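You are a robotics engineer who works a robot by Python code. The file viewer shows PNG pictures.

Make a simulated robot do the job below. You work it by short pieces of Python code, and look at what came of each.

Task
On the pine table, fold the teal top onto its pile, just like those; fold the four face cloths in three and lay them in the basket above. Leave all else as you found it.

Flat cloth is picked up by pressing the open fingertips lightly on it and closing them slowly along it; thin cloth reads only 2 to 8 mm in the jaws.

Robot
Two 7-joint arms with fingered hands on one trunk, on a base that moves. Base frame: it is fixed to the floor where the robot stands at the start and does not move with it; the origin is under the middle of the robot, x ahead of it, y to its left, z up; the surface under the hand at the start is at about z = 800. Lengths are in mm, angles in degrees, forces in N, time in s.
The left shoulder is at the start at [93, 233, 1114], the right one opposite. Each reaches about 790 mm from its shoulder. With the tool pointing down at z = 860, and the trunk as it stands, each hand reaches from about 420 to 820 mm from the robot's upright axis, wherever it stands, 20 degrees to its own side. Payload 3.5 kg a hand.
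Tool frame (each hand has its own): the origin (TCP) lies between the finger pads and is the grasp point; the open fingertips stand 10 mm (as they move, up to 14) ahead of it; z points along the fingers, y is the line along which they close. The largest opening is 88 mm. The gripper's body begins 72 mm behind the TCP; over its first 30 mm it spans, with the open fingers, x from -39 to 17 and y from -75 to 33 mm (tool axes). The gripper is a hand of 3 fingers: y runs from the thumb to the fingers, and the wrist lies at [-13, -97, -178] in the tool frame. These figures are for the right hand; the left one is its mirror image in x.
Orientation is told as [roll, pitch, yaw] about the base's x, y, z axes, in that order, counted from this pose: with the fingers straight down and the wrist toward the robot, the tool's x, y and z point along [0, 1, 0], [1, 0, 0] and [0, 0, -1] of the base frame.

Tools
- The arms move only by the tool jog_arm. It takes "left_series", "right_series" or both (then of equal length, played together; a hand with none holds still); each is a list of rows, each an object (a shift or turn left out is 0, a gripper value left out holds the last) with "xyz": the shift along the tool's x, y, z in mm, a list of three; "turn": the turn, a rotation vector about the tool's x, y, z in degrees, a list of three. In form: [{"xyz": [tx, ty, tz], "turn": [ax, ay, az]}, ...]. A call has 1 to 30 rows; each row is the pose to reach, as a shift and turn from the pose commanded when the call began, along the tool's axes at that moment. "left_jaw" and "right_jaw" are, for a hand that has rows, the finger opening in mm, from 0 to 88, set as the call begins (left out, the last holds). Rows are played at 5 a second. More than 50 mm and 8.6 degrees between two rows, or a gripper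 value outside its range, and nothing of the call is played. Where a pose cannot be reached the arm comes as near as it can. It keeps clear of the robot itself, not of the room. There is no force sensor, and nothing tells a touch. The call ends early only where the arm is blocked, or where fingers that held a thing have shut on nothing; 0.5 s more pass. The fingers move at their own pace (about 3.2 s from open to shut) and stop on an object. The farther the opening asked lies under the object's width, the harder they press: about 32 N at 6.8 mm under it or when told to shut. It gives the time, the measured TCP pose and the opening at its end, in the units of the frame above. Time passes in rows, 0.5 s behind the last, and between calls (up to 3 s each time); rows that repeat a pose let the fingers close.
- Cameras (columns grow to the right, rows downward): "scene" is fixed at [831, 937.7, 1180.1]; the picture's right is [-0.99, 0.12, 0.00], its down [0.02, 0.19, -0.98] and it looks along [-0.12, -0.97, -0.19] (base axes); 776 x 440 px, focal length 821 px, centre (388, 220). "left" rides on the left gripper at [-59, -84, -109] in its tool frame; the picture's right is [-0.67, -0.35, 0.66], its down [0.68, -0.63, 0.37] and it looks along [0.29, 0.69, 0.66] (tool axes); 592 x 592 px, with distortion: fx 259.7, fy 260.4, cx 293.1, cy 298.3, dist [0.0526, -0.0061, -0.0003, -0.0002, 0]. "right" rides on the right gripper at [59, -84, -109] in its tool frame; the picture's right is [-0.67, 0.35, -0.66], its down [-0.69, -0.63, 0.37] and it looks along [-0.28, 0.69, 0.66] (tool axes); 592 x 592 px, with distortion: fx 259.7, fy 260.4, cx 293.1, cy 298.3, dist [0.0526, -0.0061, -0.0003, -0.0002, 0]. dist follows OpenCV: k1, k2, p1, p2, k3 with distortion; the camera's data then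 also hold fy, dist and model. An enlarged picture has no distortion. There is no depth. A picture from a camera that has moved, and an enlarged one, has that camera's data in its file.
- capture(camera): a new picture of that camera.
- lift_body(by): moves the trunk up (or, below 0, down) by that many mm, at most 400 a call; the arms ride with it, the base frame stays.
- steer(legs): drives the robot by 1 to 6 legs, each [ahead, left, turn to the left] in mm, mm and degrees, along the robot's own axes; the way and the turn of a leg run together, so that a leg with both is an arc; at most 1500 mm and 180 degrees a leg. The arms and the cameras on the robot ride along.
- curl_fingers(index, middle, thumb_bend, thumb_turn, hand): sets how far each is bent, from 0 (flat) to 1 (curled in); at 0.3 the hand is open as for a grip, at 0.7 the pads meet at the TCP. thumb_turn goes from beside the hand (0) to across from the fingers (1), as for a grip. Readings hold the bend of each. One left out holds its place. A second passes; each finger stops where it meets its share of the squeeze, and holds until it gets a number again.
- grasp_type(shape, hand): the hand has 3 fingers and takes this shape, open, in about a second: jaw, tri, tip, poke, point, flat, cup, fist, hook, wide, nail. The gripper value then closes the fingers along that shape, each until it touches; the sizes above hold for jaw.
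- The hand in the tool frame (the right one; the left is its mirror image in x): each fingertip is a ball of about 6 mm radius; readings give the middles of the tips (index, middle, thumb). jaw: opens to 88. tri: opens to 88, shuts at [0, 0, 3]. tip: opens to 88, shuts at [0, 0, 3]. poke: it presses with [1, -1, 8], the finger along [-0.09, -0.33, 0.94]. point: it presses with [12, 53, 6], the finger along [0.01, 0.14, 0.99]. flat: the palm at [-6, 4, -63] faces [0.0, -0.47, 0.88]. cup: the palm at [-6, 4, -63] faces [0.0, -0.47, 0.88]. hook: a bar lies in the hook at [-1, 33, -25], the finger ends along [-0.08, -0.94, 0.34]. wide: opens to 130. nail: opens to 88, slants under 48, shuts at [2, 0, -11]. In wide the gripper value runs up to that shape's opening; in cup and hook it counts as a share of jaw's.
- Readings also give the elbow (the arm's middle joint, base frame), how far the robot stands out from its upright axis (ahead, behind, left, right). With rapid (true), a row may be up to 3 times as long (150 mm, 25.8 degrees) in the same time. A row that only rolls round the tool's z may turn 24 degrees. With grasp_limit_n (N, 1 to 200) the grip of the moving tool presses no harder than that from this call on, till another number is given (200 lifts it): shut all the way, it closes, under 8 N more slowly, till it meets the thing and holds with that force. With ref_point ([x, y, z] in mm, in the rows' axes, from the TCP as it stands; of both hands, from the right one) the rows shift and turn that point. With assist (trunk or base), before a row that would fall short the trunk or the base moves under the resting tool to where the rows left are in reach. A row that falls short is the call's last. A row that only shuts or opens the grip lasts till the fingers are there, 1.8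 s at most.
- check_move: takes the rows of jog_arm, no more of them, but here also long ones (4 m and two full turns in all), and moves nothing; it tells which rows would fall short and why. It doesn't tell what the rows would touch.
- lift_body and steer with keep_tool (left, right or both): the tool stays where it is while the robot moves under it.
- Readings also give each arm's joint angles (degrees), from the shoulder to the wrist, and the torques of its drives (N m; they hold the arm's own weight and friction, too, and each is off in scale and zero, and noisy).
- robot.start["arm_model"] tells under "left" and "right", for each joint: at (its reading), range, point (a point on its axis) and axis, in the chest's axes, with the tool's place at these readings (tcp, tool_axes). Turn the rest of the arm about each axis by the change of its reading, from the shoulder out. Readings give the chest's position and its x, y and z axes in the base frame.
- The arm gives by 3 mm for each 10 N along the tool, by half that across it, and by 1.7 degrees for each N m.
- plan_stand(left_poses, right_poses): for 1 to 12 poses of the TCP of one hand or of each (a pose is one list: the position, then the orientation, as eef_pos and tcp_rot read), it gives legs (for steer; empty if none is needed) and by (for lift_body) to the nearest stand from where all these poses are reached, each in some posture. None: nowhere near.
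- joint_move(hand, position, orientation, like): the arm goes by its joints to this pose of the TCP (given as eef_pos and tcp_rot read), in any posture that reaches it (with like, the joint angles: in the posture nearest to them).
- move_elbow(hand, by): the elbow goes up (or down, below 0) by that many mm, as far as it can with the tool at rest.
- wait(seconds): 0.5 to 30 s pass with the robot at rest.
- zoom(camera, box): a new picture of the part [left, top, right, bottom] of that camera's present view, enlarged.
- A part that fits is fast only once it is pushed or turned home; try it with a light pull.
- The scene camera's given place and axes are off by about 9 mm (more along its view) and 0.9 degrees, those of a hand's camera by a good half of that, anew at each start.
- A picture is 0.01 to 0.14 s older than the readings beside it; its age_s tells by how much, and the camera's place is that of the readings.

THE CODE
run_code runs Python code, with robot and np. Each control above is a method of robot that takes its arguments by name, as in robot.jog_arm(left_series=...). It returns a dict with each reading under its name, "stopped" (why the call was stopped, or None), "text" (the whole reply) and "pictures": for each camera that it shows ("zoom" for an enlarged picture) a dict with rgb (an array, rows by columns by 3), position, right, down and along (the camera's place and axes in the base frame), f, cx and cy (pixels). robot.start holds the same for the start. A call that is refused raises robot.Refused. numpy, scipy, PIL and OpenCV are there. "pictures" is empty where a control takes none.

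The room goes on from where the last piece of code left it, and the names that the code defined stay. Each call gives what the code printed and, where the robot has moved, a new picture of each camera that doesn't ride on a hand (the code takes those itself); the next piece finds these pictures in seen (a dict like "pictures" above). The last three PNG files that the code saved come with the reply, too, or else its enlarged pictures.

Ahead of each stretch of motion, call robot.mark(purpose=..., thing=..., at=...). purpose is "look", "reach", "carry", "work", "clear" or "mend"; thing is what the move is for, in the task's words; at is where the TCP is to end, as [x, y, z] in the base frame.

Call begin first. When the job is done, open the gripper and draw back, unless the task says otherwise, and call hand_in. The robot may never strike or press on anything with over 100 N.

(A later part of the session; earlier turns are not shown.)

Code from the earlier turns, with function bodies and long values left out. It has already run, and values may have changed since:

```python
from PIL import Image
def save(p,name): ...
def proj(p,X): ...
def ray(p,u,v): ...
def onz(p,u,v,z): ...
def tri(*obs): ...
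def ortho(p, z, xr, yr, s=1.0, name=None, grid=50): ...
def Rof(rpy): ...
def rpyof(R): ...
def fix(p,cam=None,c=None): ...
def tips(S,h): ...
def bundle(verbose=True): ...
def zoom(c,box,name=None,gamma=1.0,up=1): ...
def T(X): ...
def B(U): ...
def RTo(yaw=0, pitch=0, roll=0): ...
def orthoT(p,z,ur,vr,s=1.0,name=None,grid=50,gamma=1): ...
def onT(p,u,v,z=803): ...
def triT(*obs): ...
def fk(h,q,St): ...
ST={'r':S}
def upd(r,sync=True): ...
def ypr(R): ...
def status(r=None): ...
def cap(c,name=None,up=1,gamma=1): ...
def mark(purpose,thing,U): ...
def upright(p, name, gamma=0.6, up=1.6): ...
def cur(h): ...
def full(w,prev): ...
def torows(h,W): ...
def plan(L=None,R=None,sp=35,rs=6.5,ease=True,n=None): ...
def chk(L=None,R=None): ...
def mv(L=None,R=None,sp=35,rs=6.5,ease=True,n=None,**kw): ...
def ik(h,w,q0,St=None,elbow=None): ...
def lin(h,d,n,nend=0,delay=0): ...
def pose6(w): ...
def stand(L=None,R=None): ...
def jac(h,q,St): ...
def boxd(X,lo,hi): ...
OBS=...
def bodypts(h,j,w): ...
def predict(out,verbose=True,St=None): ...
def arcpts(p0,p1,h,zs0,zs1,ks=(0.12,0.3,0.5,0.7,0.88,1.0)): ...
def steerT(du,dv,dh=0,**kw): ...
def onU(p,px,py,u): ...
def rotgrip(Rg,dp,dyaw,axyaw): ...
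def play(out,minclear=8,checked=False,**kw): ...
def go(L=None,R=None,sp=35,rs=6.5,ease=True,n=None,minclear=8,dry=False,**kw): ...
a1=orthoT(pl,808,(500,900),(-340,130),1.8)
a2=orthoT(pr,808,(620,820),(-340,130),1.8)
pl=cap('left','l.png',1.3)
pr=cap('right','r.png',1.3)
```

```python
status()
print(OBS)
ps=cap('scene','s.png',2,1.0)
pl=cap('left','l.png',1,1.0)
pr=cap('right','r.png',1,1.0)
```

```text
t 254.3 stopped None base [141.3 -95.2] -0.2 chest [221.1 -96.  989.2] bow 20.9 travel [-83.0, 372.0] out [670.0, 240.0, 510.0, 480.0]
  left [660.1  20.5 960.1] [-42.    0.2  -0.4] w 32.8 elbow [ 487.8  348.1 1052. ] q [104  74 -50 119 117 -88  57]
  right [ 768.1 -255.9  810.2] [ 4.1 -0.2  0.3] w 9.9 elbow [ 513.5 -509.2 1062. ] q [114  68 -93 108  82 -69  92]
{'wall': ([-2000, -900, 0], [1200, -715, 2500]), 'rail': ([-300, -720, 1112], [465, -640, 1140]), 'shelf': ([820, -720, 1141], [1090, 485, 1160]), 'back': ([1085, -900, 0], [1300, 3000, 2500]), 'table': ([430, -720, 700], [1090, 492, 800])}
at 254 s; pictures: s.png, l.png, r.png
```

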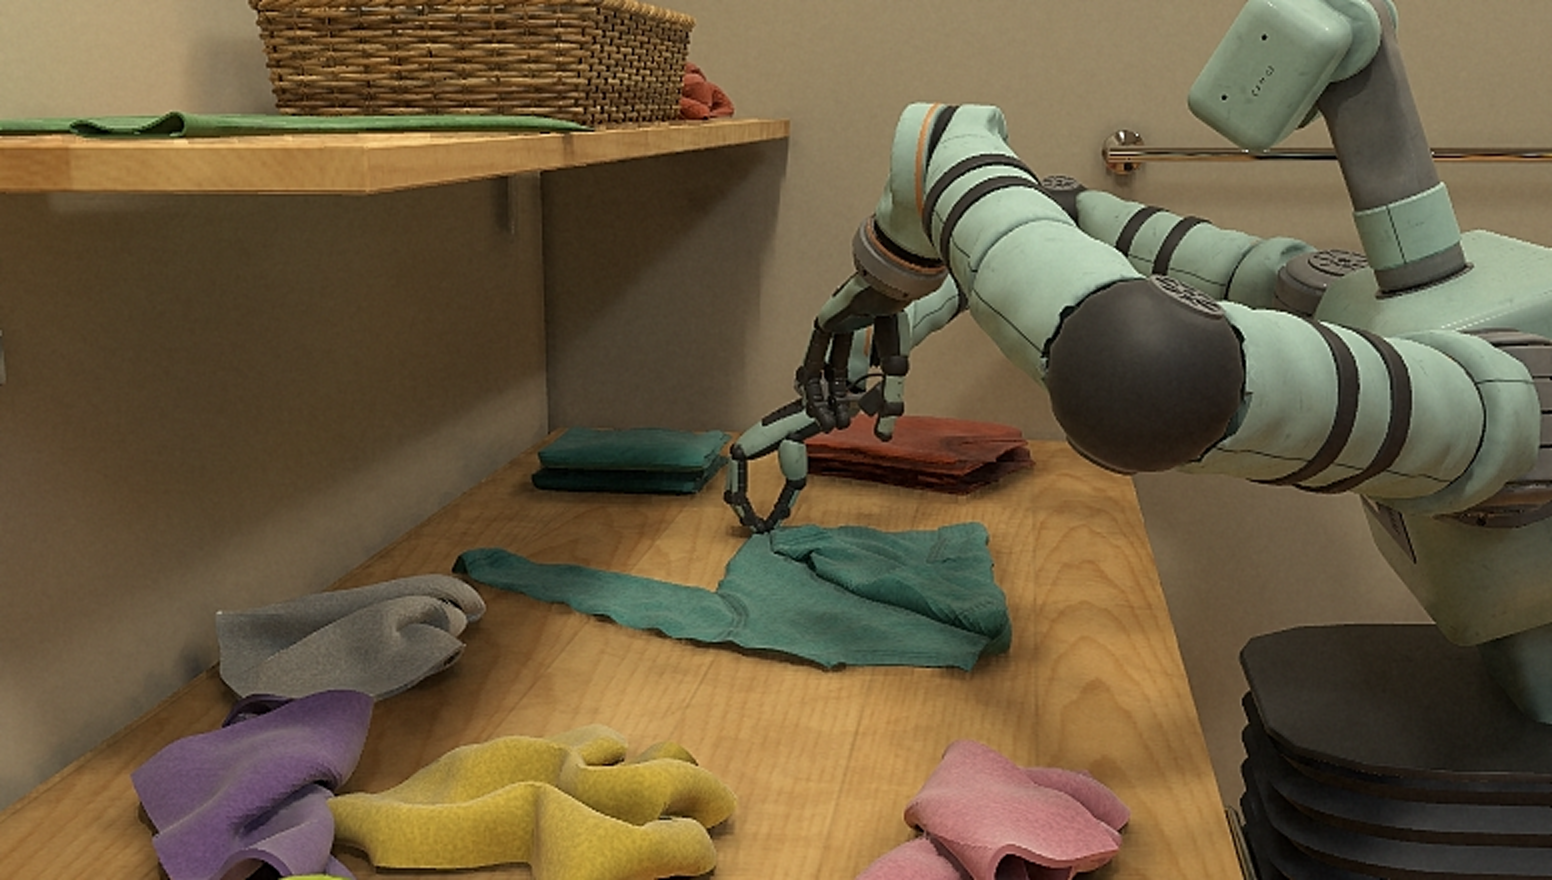

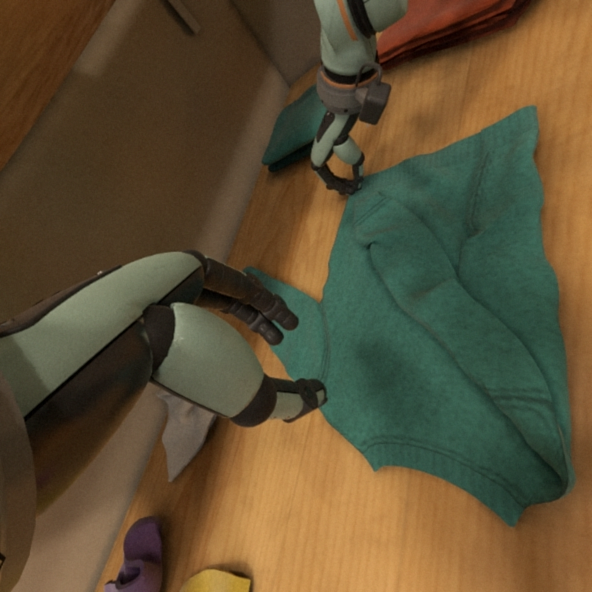

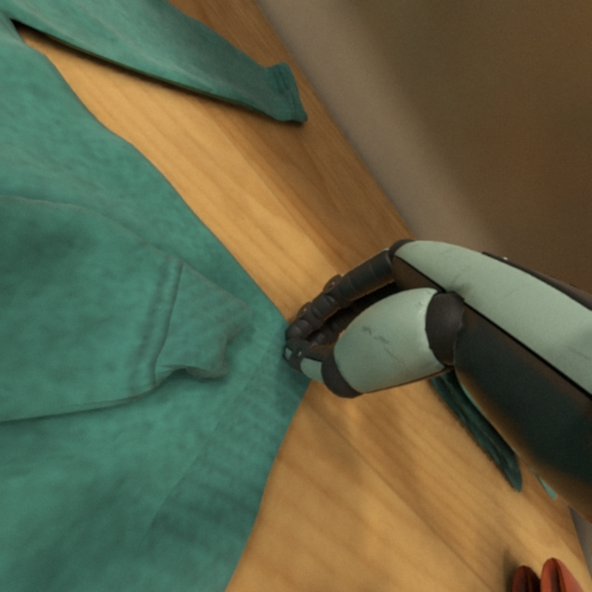

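```python
orthoT(pl,805,(500,1050),(-400,200),1.8,'ol.png',gamma=0.8)
orthoT(pr,808,(600,1050),(-400,50),2.2,'or.png',gamma=0.8)
```

```text
at 254 s; pictures: ol.png, or.png
```

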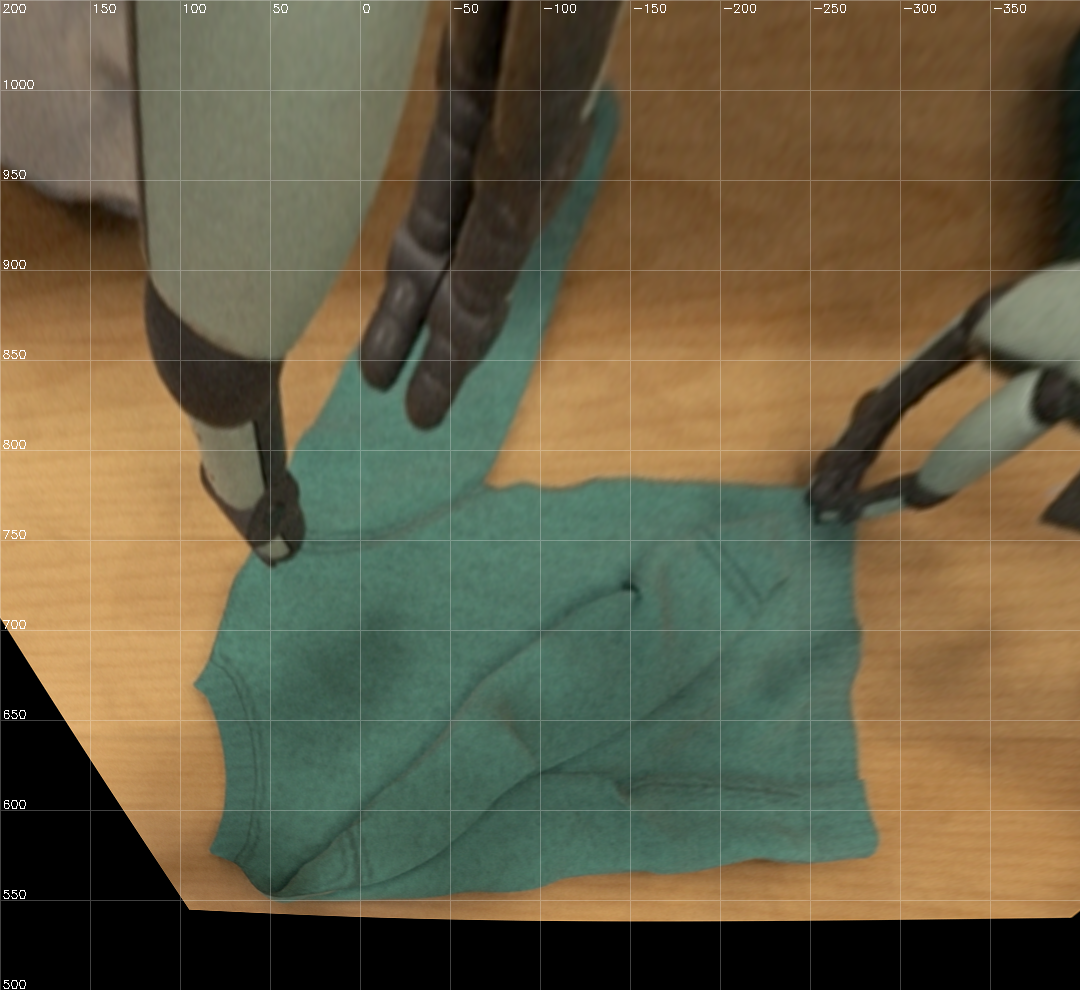

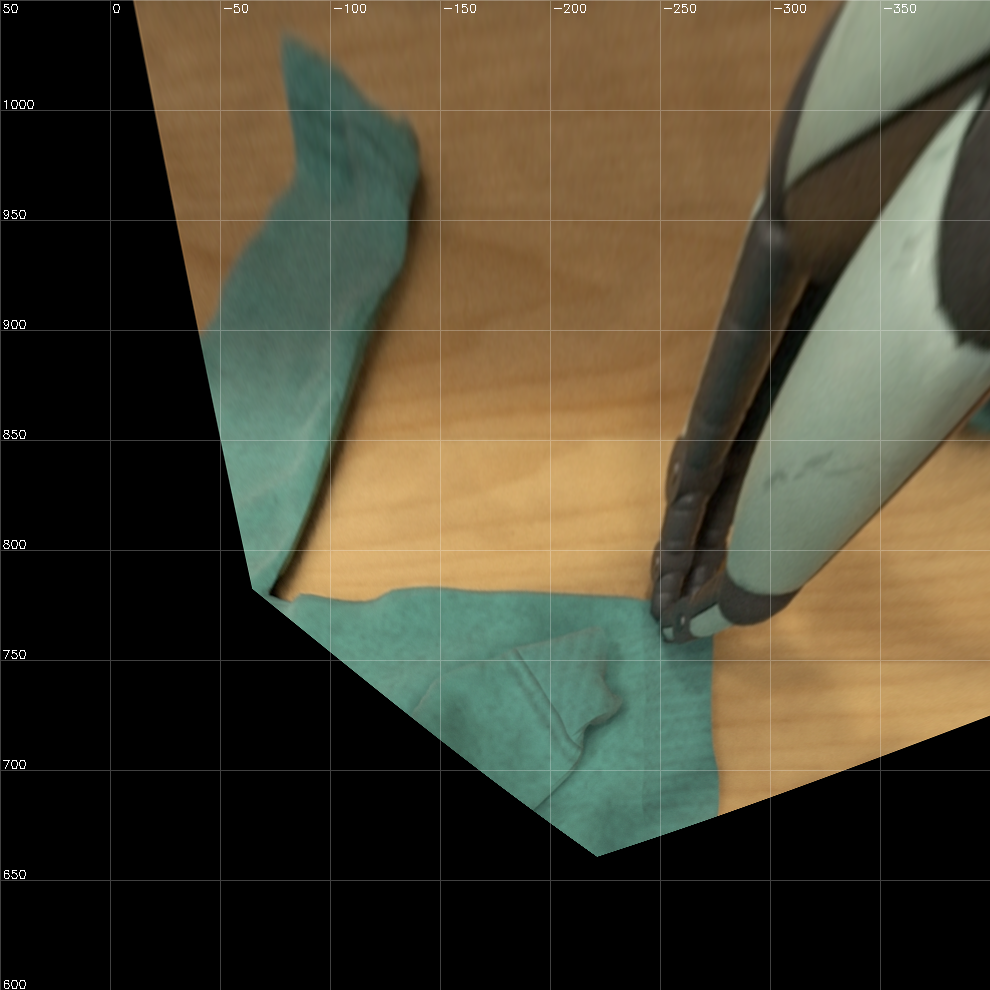

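```python
zl=zoom('left',[330,160,470,300],'zl.png',0.7)
zr=zoom('right',[100,220,320,440],'zr.png',0.8)
zs=zoom('scene',[360,240,480,310],'zs.png',0.7)
print(zl['rgb'].shape,zr['rgb'].shape,zs['rgb'].shape)
print(T(pl['position']),T(pr['position']))
```

```text
(592, 592, 3) (592, 592, 3) (440, 776, 3)
[ 558.4   34.4 1070.4] [ 679.7 -203.7  920. ]
at 254 s; pictures: zl.png, zr.png, zs.png
```

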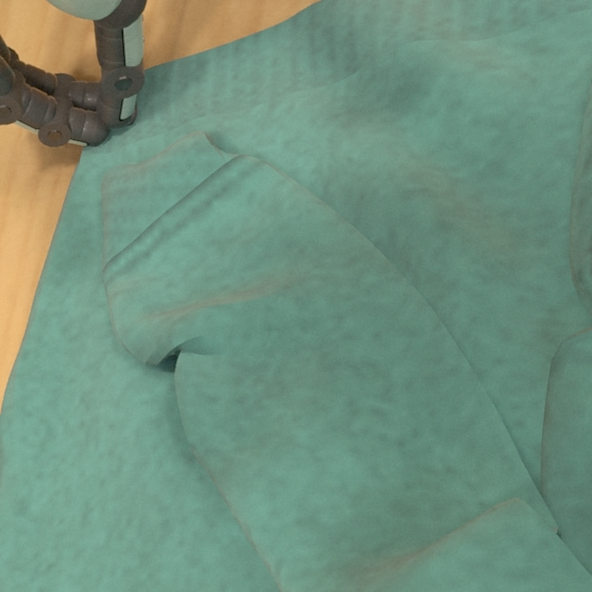

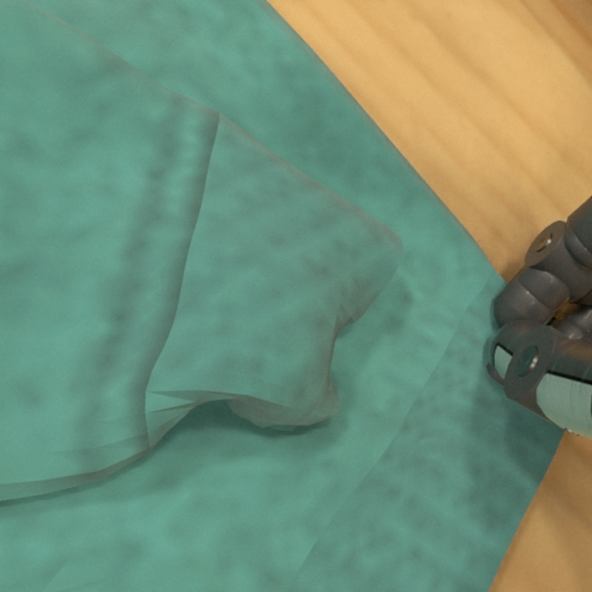

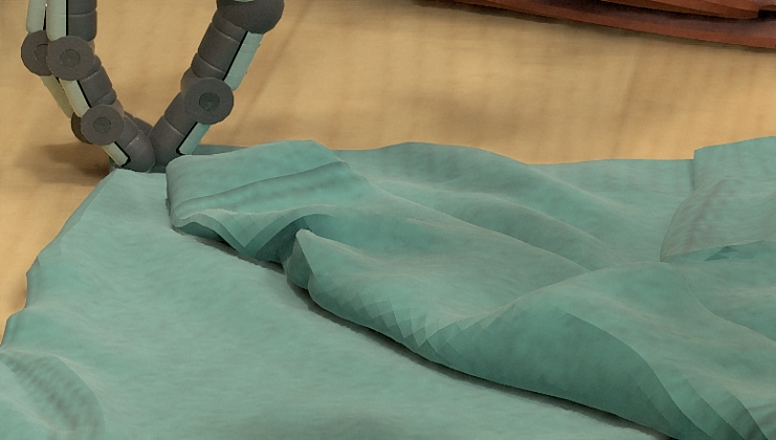

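```python
print(triT((zl,104,265),(zr,220,114)))
print(triT((zl,240,156),(zr,148,420)))
print(triT((zl,106,172),(zr,402,245)))
print(triT((zl,203,131),(zr,338,405)))
print(triT((zs,168,163),(zr,402,245)))
print(triT((zs,310,140),(zr,338,405)))
print(ST['r']['right_fingertips'])
```

```text
(array([ 751.5, -185.4,  812.7]), [0.8, 0.8])
(array([ 708.8, -211.7,  816.3]), [1.2, 1.2])
(array([ 757.4, -221.8,  815.7]), [0.8, 0.8])
(array([ 728.5, -231.8,  811. ]), [2.4, 2.4])
(array([ 760.1, -222.3,  812.8]), [0.6, 0.6])
(array([ 723.6, -228.7,  820.1]), [2.8, 2.8])
[[4.9, 6.9, 2.3], [-8.6, 7.0, 1.5], [0.7, -2.3, -0.6]]
at 254 s; pictures: none, as the robot has not moved
```

```python
mark('reach','near sleeve cuff of the teal top',[735,-205,817])
r=go(R=[(768,-256,828)],sp=18,quiet=True)
r=go(R=[(752,-230,848,20),(735,-205,836,33),(735,-205,817,33)],sp=[22,22,12],rj=56)
pr=cap('right','r.png',1,0.8)
zs=zoom('scene',[360,240,480,310],'zs.png',0.7)
print([T(t).round() for t in tips(ST['r'],'right')])
```

```text
right clear {'rail': 77, 'table': 63} end elbow [ 514. -507. 1069.] q [115  68 -93 108  85 -70  91] lim 36 err 0
right clear {'rail': 70, 'table': 61} end elbow [ 516. -510. 1056.] q [112  68 -90 110  88 -55  59] lim 33 err 0
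t 257.4 stopped None base [141.2 -95.2] -0.2 chest [221.5 -96.2 988.8] bow 21.0 travel [-83.0, 372.0] out [650.0, 240.0, 510.0, 480.0]
  left [660.2  20.3 960.2] [-42.    0.1  -0.4] w 32.8 elbow [ 487.8  348.1 1052. ] q [104  74 -50 119 117 -88  57]
  right [ 734.5 -204.   817.1] [32.9  0.2  0.3] w 56.3 elbow [ 513.3 -512.3 1055. ] q [112  68 -88 111  88 -56  60]
[array([ 759., -182.,  813.]), array([ 768., -193.,  814.]), array([ 706., -223.,  814.])]
at 257 s; pictures: scene, r.png, zs.png
```

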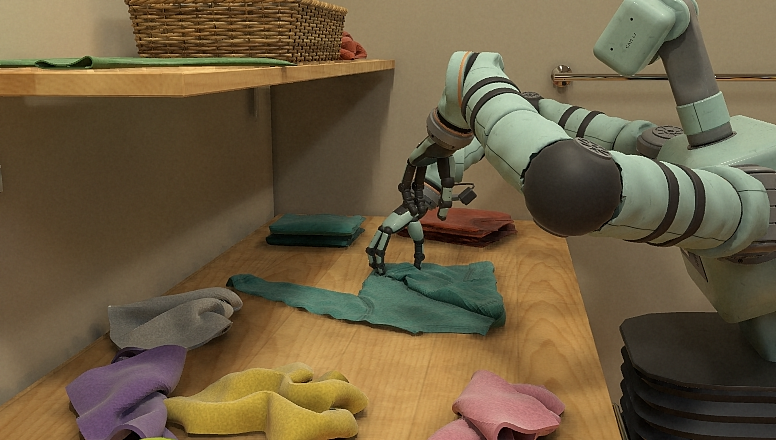

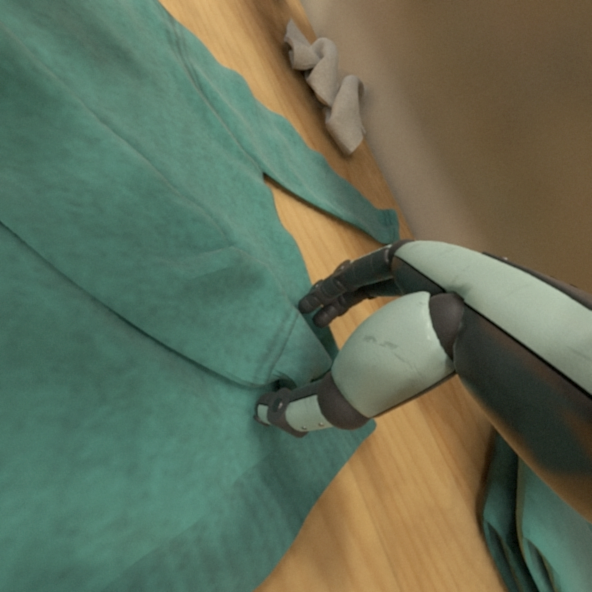

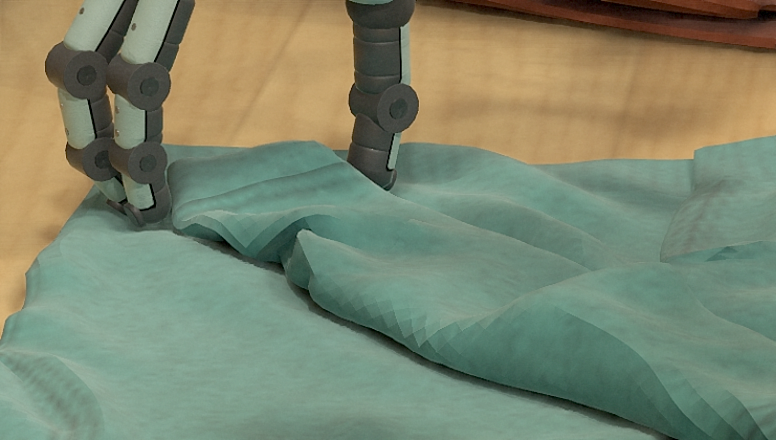

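```python
mark('work','near sleeve of the teal top',[642,-238,824])
r=play({'right':lin('right',[0,0,0],1,9)},rj=0,lim=12,quiet=True)
r=go(R=[(722,-208,852,31)],sp=18)
pr=cap('right','r.png',1,0.8)
zs=zoom('scene',[340,220,520,330],'zs.png',0.7)
```

```text
right clear {'rail': 65, 'table': 72} end elbow [ 505. -516. 1073.] q [116  71 -88 114  92 -60  62] lim 30 err 0
t 262.9 stopped None base [141.2 -95.2] -0.2 chest [221.4 -96.2 988.8] bow 20.9 travel [-83.0, 372.0] out [620.0, 240.0, 510.0, 490.0]
  left [660.2  20.3 960. ] [-42.    0.1  -0.4] w 32.8 elbow [ 487.8  348.1 1051. ] q [104  74 -50 119 117 -88  57]
  right [ 721.7 -206.2  852.2] [31.2  0.2  0.4] w 0.0 elbow [ 502.2 -517.4 1074. ] q [116  71 -87 114  92 -60  63]
at 263 s; pictures: scene, r.png, zs.png
```

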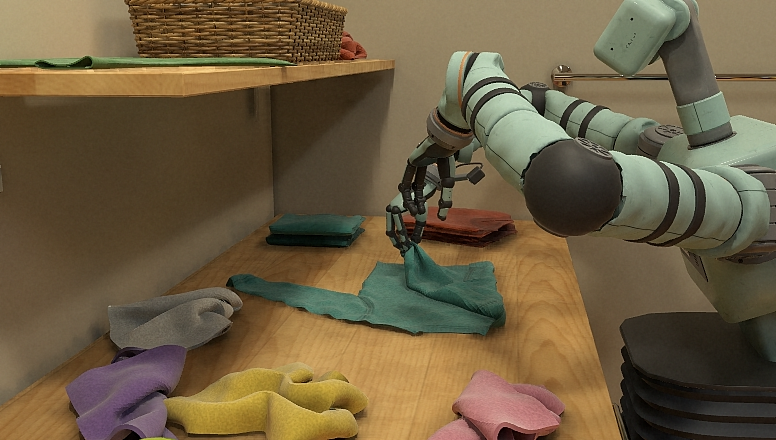

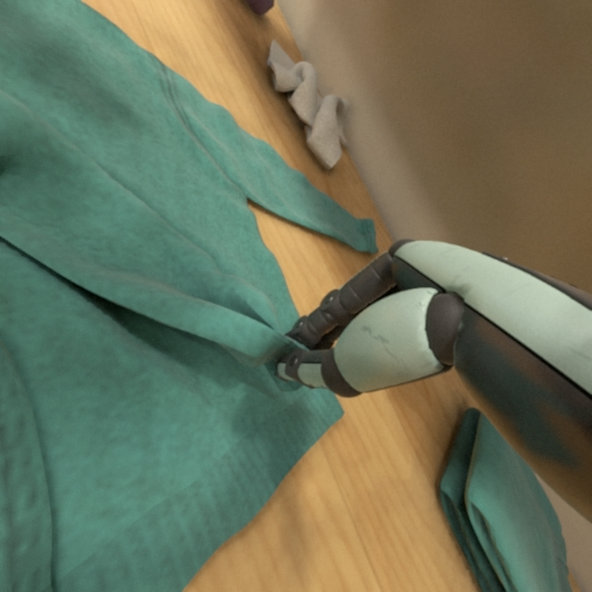

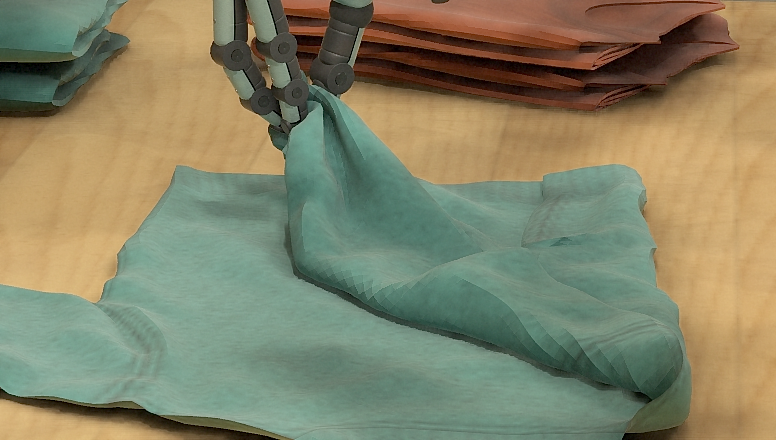

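```python
r=go(R=[(690,-218,866,27),(650,-232,850,20),(641,-240,822,18)],sp=[20,20,14])
pl=cap('left',None)
orthoT(pl,808,(500,1050),(-400,200),1.6,'ol.png',gamma=0.8)
zs=zoom('scene',[340,220,520,330],'zs.png',0.7)
```

```text
right clear {'wall': 96, 'rail': 28, 'table': 66} end elbow [ 473. -548. 1074.] q [115  79 -92 136  79 -71  96] lim 8 err 0
t 264.6 stopped None base [141.2 -95.2] -0.2 chest [221.4 -96.4 988.4] bow 21.0 travel [-83.0, 372.0] out [570.0, 240.0, 510.0, 520.0]
  left [660.1  20.1 960.2] [-42.    0.1  -0.4] w 32.8 elbow [ 487.8  348.1 1051. ] q [104  74 -50 119 118 -88  57]
  right [ 640.2 -239.1  822.3] [18.  -0.   0.3] w 0.0 elbow [ 470.4 -548.9 1077. ] q [116  80 -92 137  79 -71  97]
at 265 s; pictures: scene, ol.png, zs.png
```

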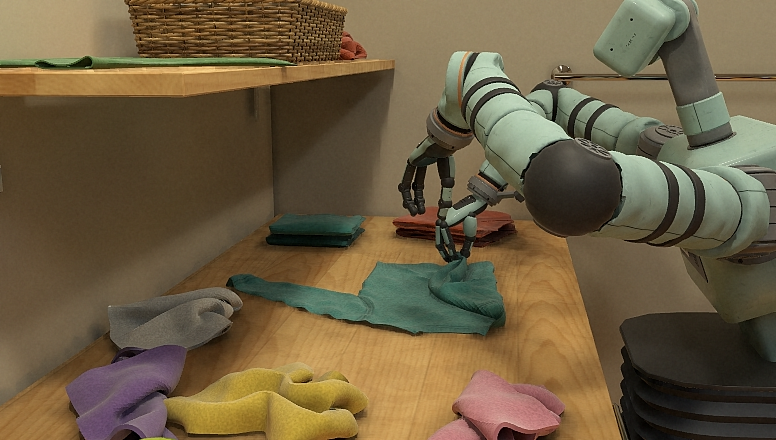

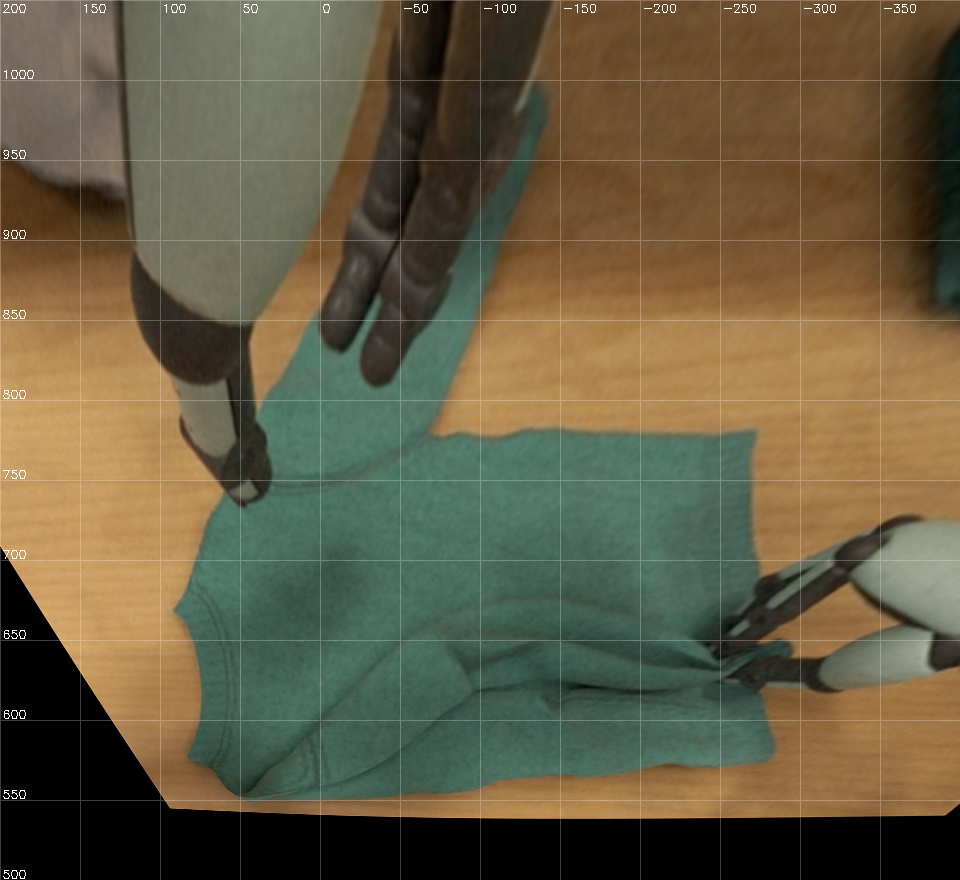

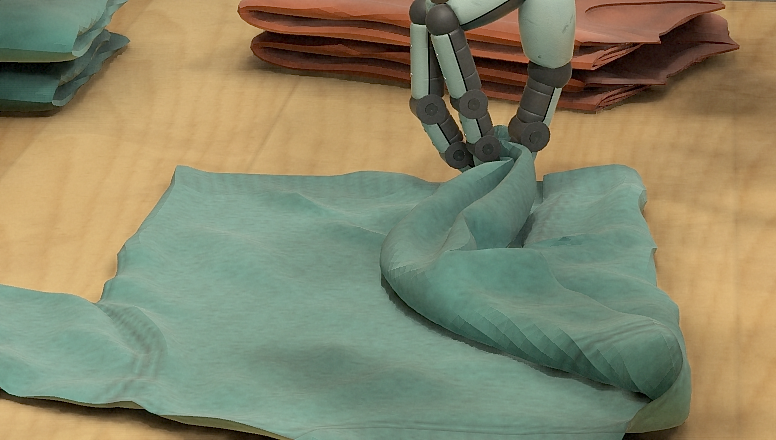

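```python
th=np.radians(4.3)
def PA(a,s): return np.array([623+s*np.sin(th)+a*np.cos(th), 87-s*np.cos(th)+a*np.sin(th)])
print(PA(203,112),PA(119,348),PA(130,367))
mark('clear','near sleeve of the teal top',[641,-240,850])
r=play({'right':lin('right',[0,0,0],1,3)},rj=44,quiet=True)
r=go(R=[(643,-241,848)],sp=14,quiet=True)
gl=PA(203,112);gr=PA(119,349)
mark('reach','far side of the teal top',[gl[0],gl[1],809.5])
r=go(L=[(780,-2,890,-10),(gl[0],gl[1],838,2)],R=[(730,-248,862,8),(gr[0],gr[1],834,4)],sp=[35,22],lj=45,rj=34)
pl=cap('left','l.png',1,0.8);pr=cap('right','r.png',1,0.8)
orthoT(pl,804,(600,1000),(-330,130),2,'ol.png',gamma=0.8)
print([T(t).round() for t in tips(ST['r'],'left')],[T(t).round() for t in tips(ST['r'],'right')])
```

```text
[833.82619951  -9.46405341] [ 767.75762783 -251.09795797] [ 780.1512601  -269.21970952]
right clear {'wall': 95, 'rail': 23, 'table': 74} end elbow [ 465. -549. 1088.] q [120  81 -91 135  85 -71  93] lim 8 err 0
left clear {'shelf': 97, 'table': 82} end elbow [569. 234. 999.] q [104  47 -69  84  85 -91  92] lim 27 err 0
right clear {'wall': 99, 'rail': 26, 'table': 78} end elbow [ 515. -505. 1072.] q [117  68 -93 107  86 -71  91] lim 11 err 0
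t 270.0 stopped None base [141.2 -95.2] -0.2 chest [222.2 -96.7 988.6] bow 21.0 travel [-83.0, 372.0] out [750.0, 240.0, 400.0, 480.0]
  left [833.7 -10.1 837.2] [ 1.9 -0.2 -0.6] w 43.2 elbow [ 566.   235.6 1001. ] q [104  47 -69  85  85 -91  93]
  right [ 767.6 -251.3  833.4] [4.1 0.1 0.3] w 33.6 elbow [ 511.7 -506.6 1074. ] q [117  68 -93 108  86 -71  92]
[array([862., -14., 833.]), array([861.,  -0., 834.]), array([804., -11., 834.])] [array([ 790., -244.,  830.]), array([ 791., -258.,  830.]), array([ 744., -253.,  831.])]
at 270 s; pictures: scene, l.png, r.png, ol.png
```

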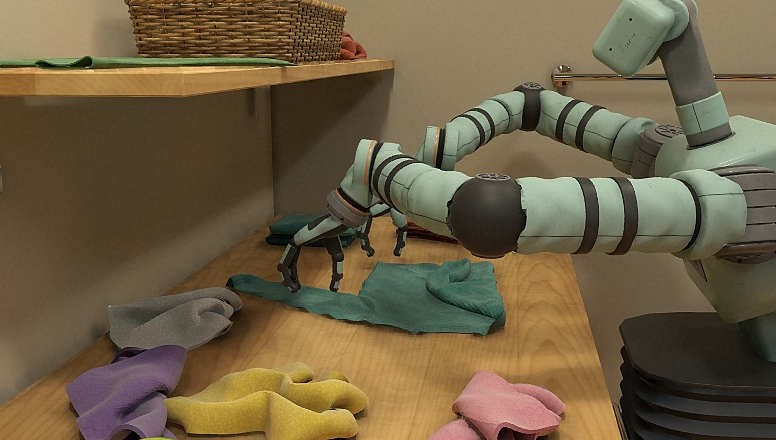

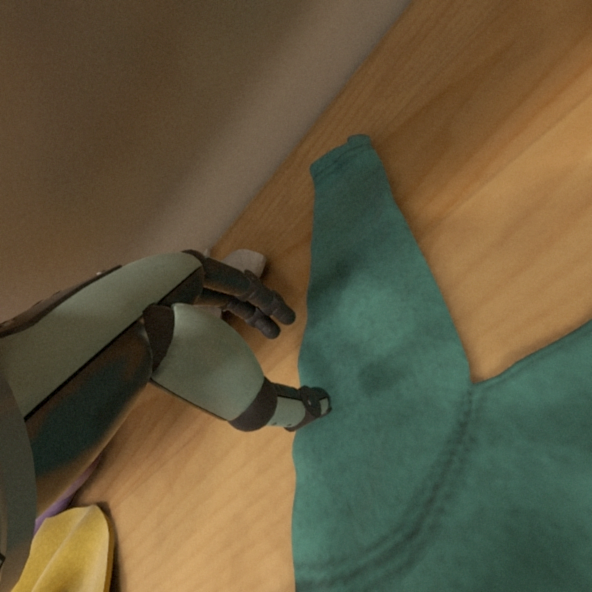

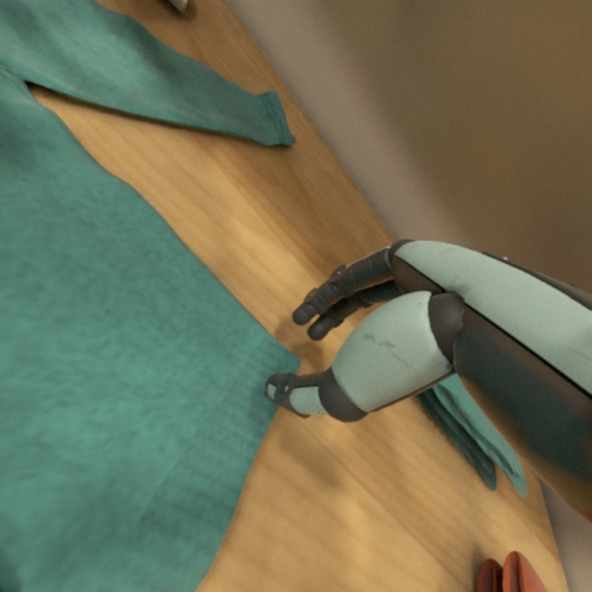

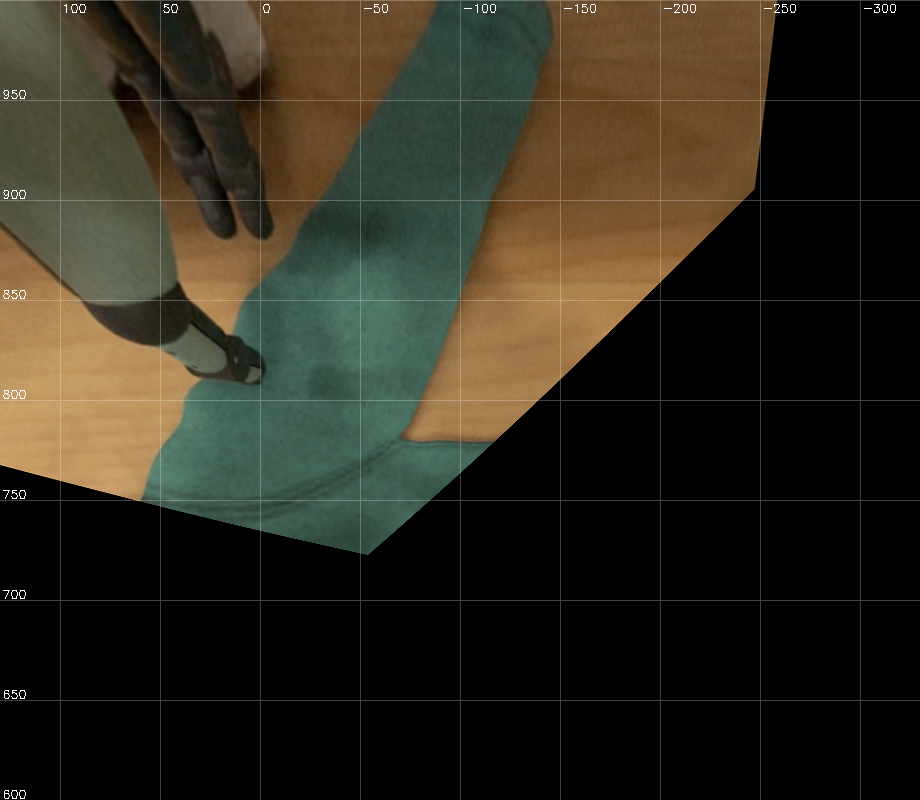

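```python
r=go(L=[(823,-19,822,2),(822,-20,809.5,2)],R=[(765,-251,821,4),(765,-251,809,4)],sp=[14,8],quiet=True)
mark('work','far side of the teal top',[648,-25,832])
r=play({'left':lin('left',[-22,-1,0],7,4),'right':lin('right',[-17,-1,0],6,5)},lj=0,rj=0,lim=14,quiet=True)
r=go(L=[(796,-21,832,2)],R=[(746,-252,819,4)],sp=10)
pl=cap('left','l.png',1,0.8);pr=cap('right','r.png',1,0.8)
zs=zoom('scene',[220,200,520,370],'zs.png',0.7)
```

```text
left clear {'shelf': 112, 'table': 54} end elbow [570. 233. 985.] q [101  46 -70  87  81 -90  96] lim 56 err 0
right clear {'rail': 80, 'table': 53} end elbow [ 519. -505. 1060.] q [114  67 -94 108  82 -69  94] lim 35 err 0
left clear {'table': 61} end elbow [ 564.  244. 1003.] q [104  49 -71  94  85 -94 101] lim 50 err 0
right clear {'rail': 72, 'table': 57} end elbow [ 509. -512. 1067.] q [115  69 -93 113  82 -71  96] lim 31 err 0
t 275.1 stopped None base [141.2 -95.2] -0.2 chest [222.7 -96.5 987.2] bow 21.1 travel [-83.0, 372.0] out [690.0, 240.0, 400.0, 490.0]
  left [796.4 -21.2 831.6] [ 1.8 -0.1 -0.6] w 0.0 elbow [ 563.1  246.3 1005. ] q [105  50 -71  95  86 -95 102]
  right [ 746.5 -250.5  818.9] [4.1 0.2 0.2] w 0.0 elbow [ 507.2 -513.  1073. ] q [118  70 -95 114  83 -71  97]
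at 275 s; pictures: scene, l.png, r.png, zs.png
```

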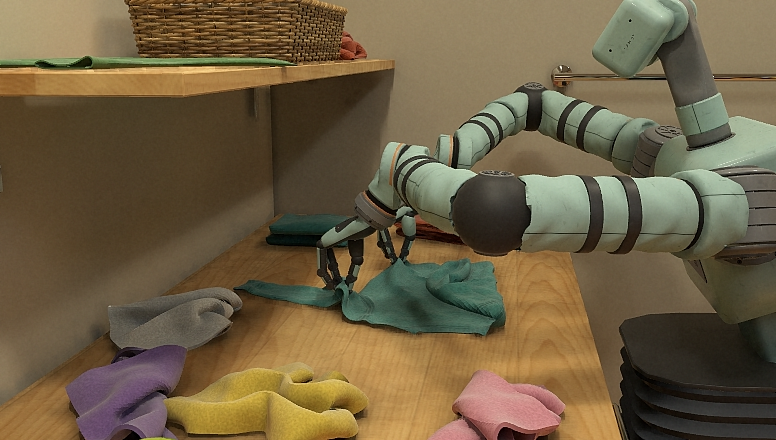

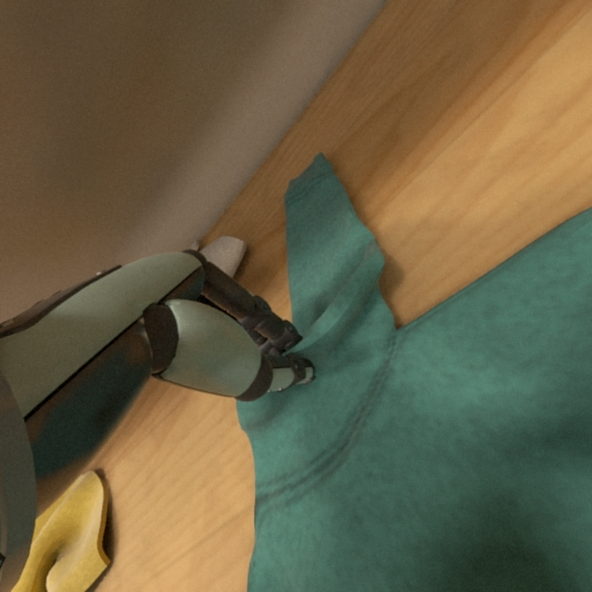

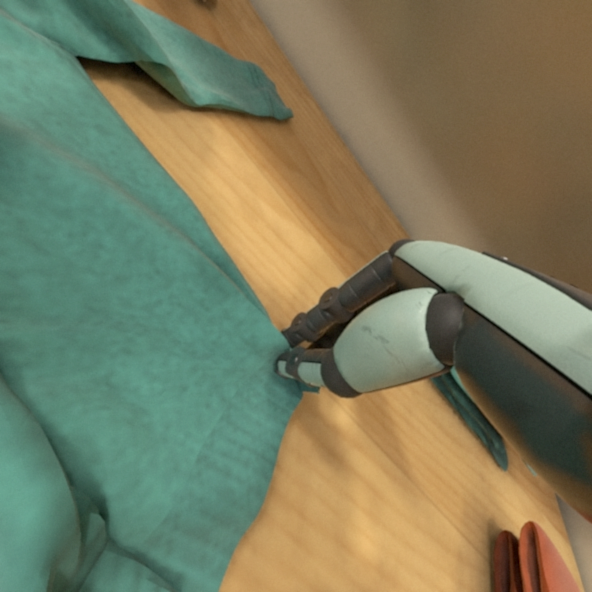

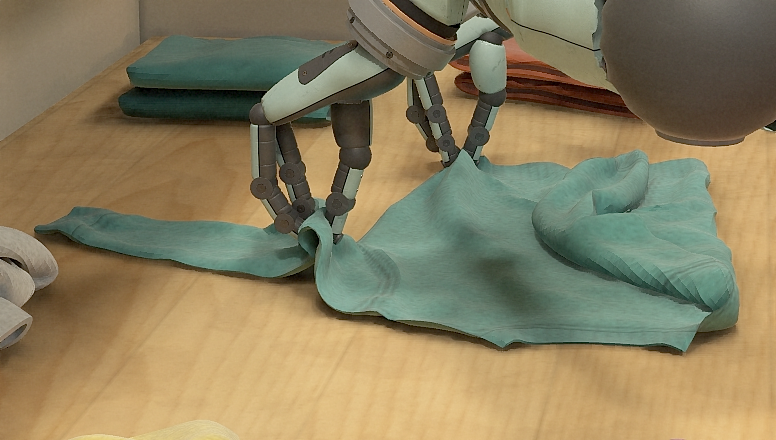

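```python
L=[(775,-22,868,2,0),(725,-26,892,2,5),(678,-29,874,2,10),(656,-31,838,2,12)]
R=[(741,-252,829,4,8),(730,-253,836,4,18),(716,-254,830,4,26),(708,-255,819,4,30)]
o=go(L=L,R=R,sp=17,dry=True)
```

```text
left clear {'table': 87} end elbow [ 556.  261. 1036.] q [ 111   54  -81  133   85 -115  145] lim 11 err 0
right clear {'wall': 101, 'rail': 49, 'table': 49} end elbow [ 492. -543. 1031.] q [105  75 -96 138  37 -90 134] lim 6 err 0
at 275 s; pictures: scene
```

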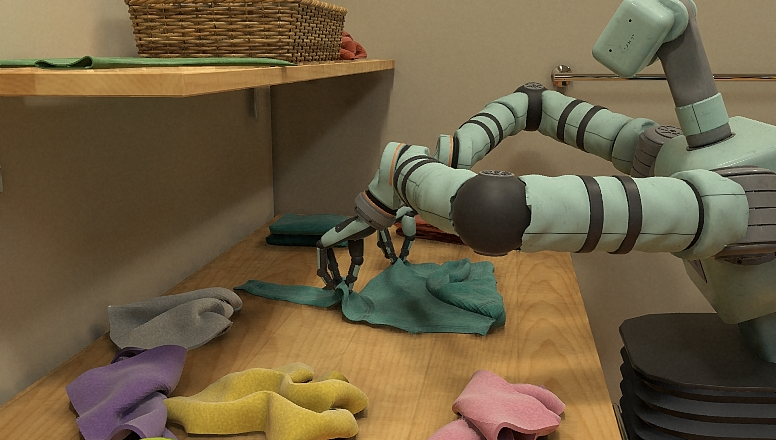

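```python
L=[(775,-22,868,0,0),(725,-26,892,-2,0),(678,-29,874,-4,2),(656,-31,838,-6,3)]
R=[(741,-252,829,4,7),(730,-253,836,4,16),(716,-254,830,4,23),(708,-255,819,4,26)]
r=go(L=L,R=R,sp=17)
pl=cap('left','l.png',1,0.8);pr=cap('right','r.png',1,0.8)
zs=zoom('scene',[220,200,520,370],'zs.png',0.7)
```

```text
left clear {'table': 84} end elbow [ 547.  281. 1026.] q [ 107   58  -74  129   88 -104  124] lim 14 err 0
right clear {'wall': 102, 'rail': 48, 'table': 58} end elbow [ 491. -542. 1040.] q [107  75 -96 137  42 -86 130] lim 7 err 0
t 278.4 stopped None base [141.2 -95.2] -0.2 chest [221.8 -96.6 987.5] bow 21.1 travel [-83.0, 372.0] out [590.0, 240.0, 440.0, 520.0]
  left [655.5 -31.  837.7] [-6.   2.8 -0.5] w 0.0 elbow [ 543.3  281.3 1030. ] q [ 107   58  -74  130   89 -104  125]
  right [ 708.1 -254.4  819.8] [ 4.2 26.   0.2] w 0.0 elbow [ 487.7 -544.2 1038. ] q [106  75 -94 137  43 -87 130]
at 279 s; pictures: scene, l.png, r.png, zs.png
```

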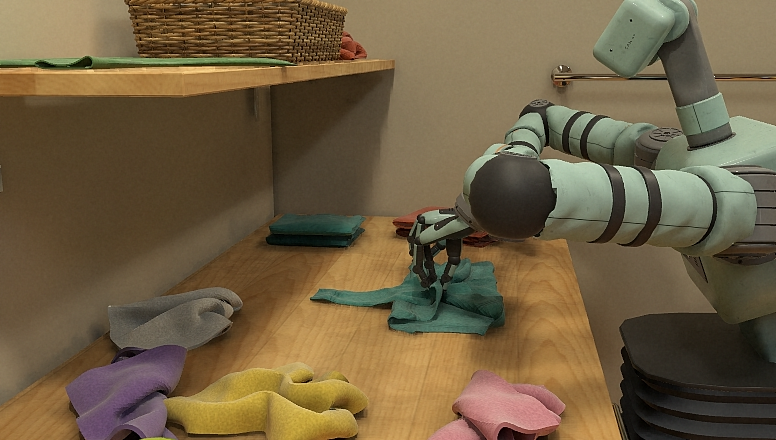

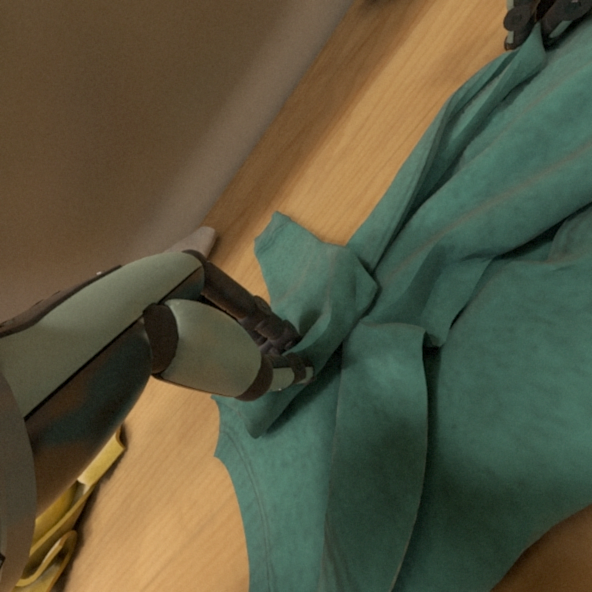

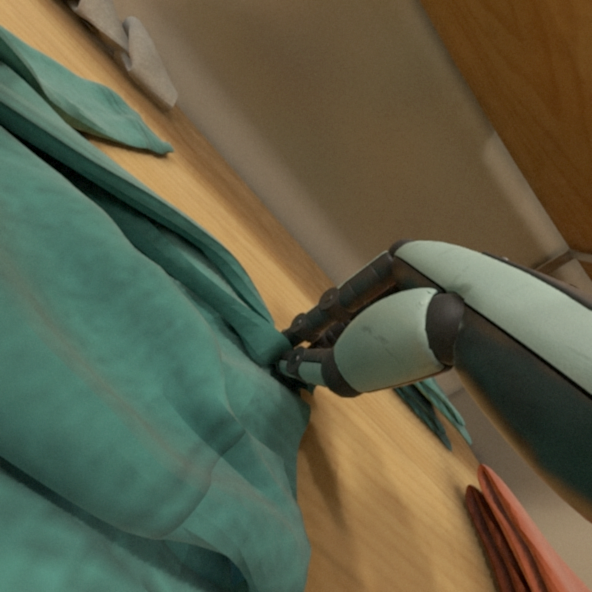

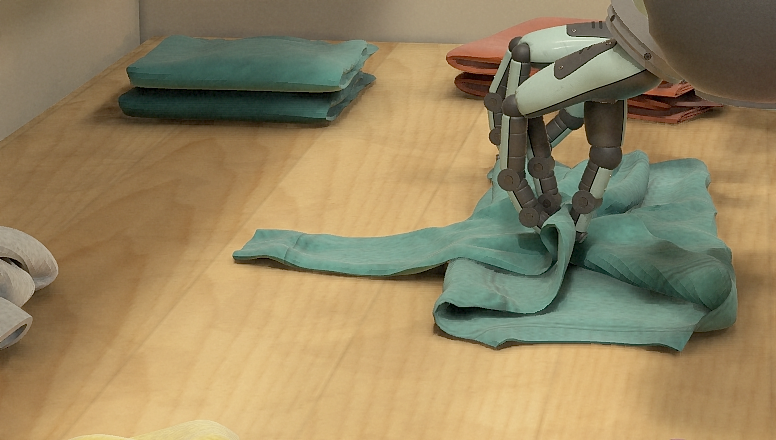

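```python
for nm,(px,py,z) in dict(farsh=(434,315,810),nearsh=(737,315,810),collarF=(497,348,803),collarN=(683,352,803),cr2=(447,265,812),cr3=(470,215,810),cr4=(489,180,806),nh=(708,168,808),cuff=(233,256,805),cuff2=(257,230,812)).items():
    print(nm,onT(zs,px,py,z))
orthoT(pl,810,(520,920),(-330,130),2,'ol.png',gamma=0.8)
orthoT(pr,810,(520,920),(-330,130),2,'or.png',gamma=0.8)
zs2=zoom('scene',[380,240,510,340],'zs.png',0.7)
```

```text
farsh [711.6  64.5 810. ]
nearsh [551.4  39.3 810. ]
collarF [674.3  91.4 803. ]
collarN [578.4  82.6 803. ]
cr2 [716.5 -18.3 812. ]
cr3 [ 718.1 -129.5  810. ]
cr4 [ 718.5 -228.9  806. ]
nh [ 574.2 -276.   808. ]
cuff [847.2 -38.2 805. ]
cuff2 [840.1 -70.  812. ]
at 279 s; pictures: ol.png, or.png, zs.png
```

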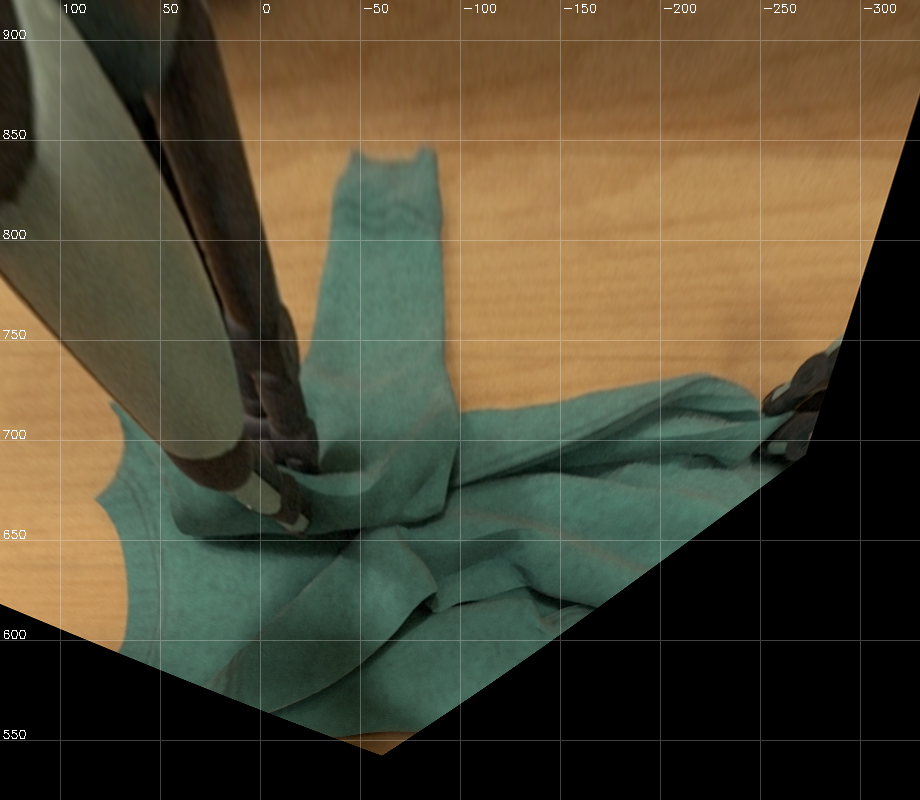

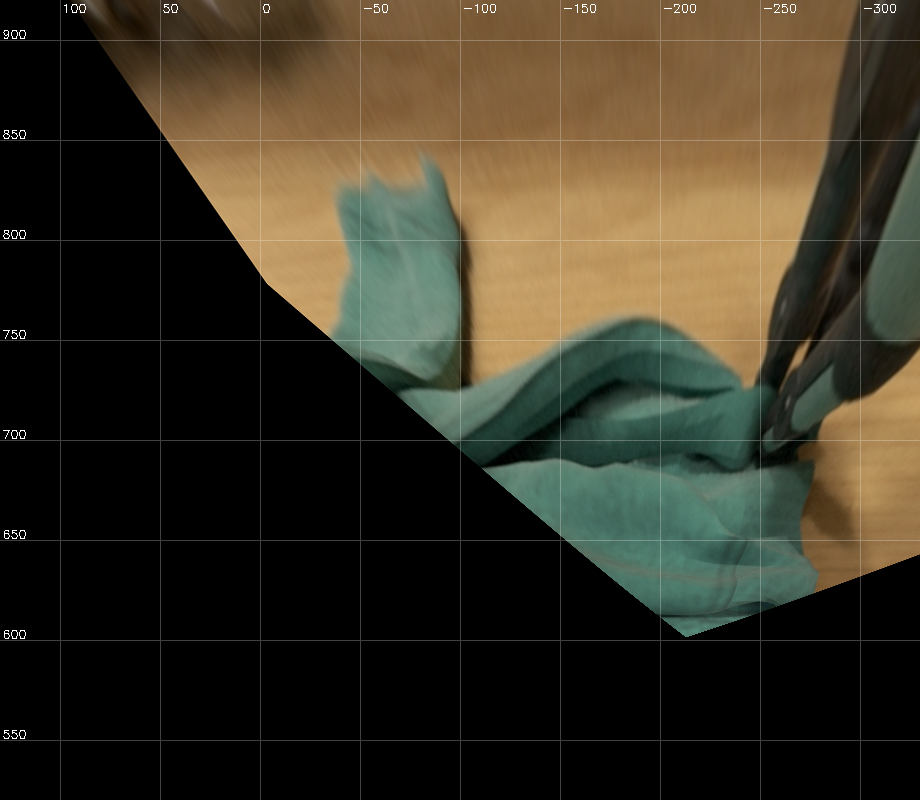

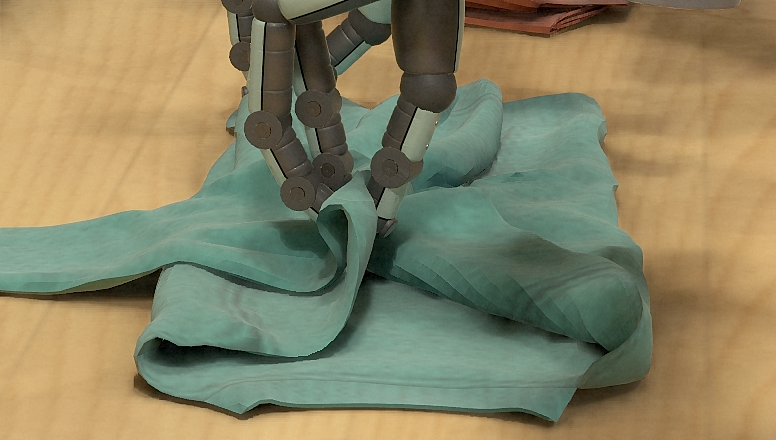

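```python
zr=zoom('right',[90,150,400,460],'zr.png',0.6,up=1.5)
zl=zoom('left',[390,0,592,202],'zl.png',0.6,up=1.5)
```

```text
at 279 s; pictures: zr.png, zl.png
```

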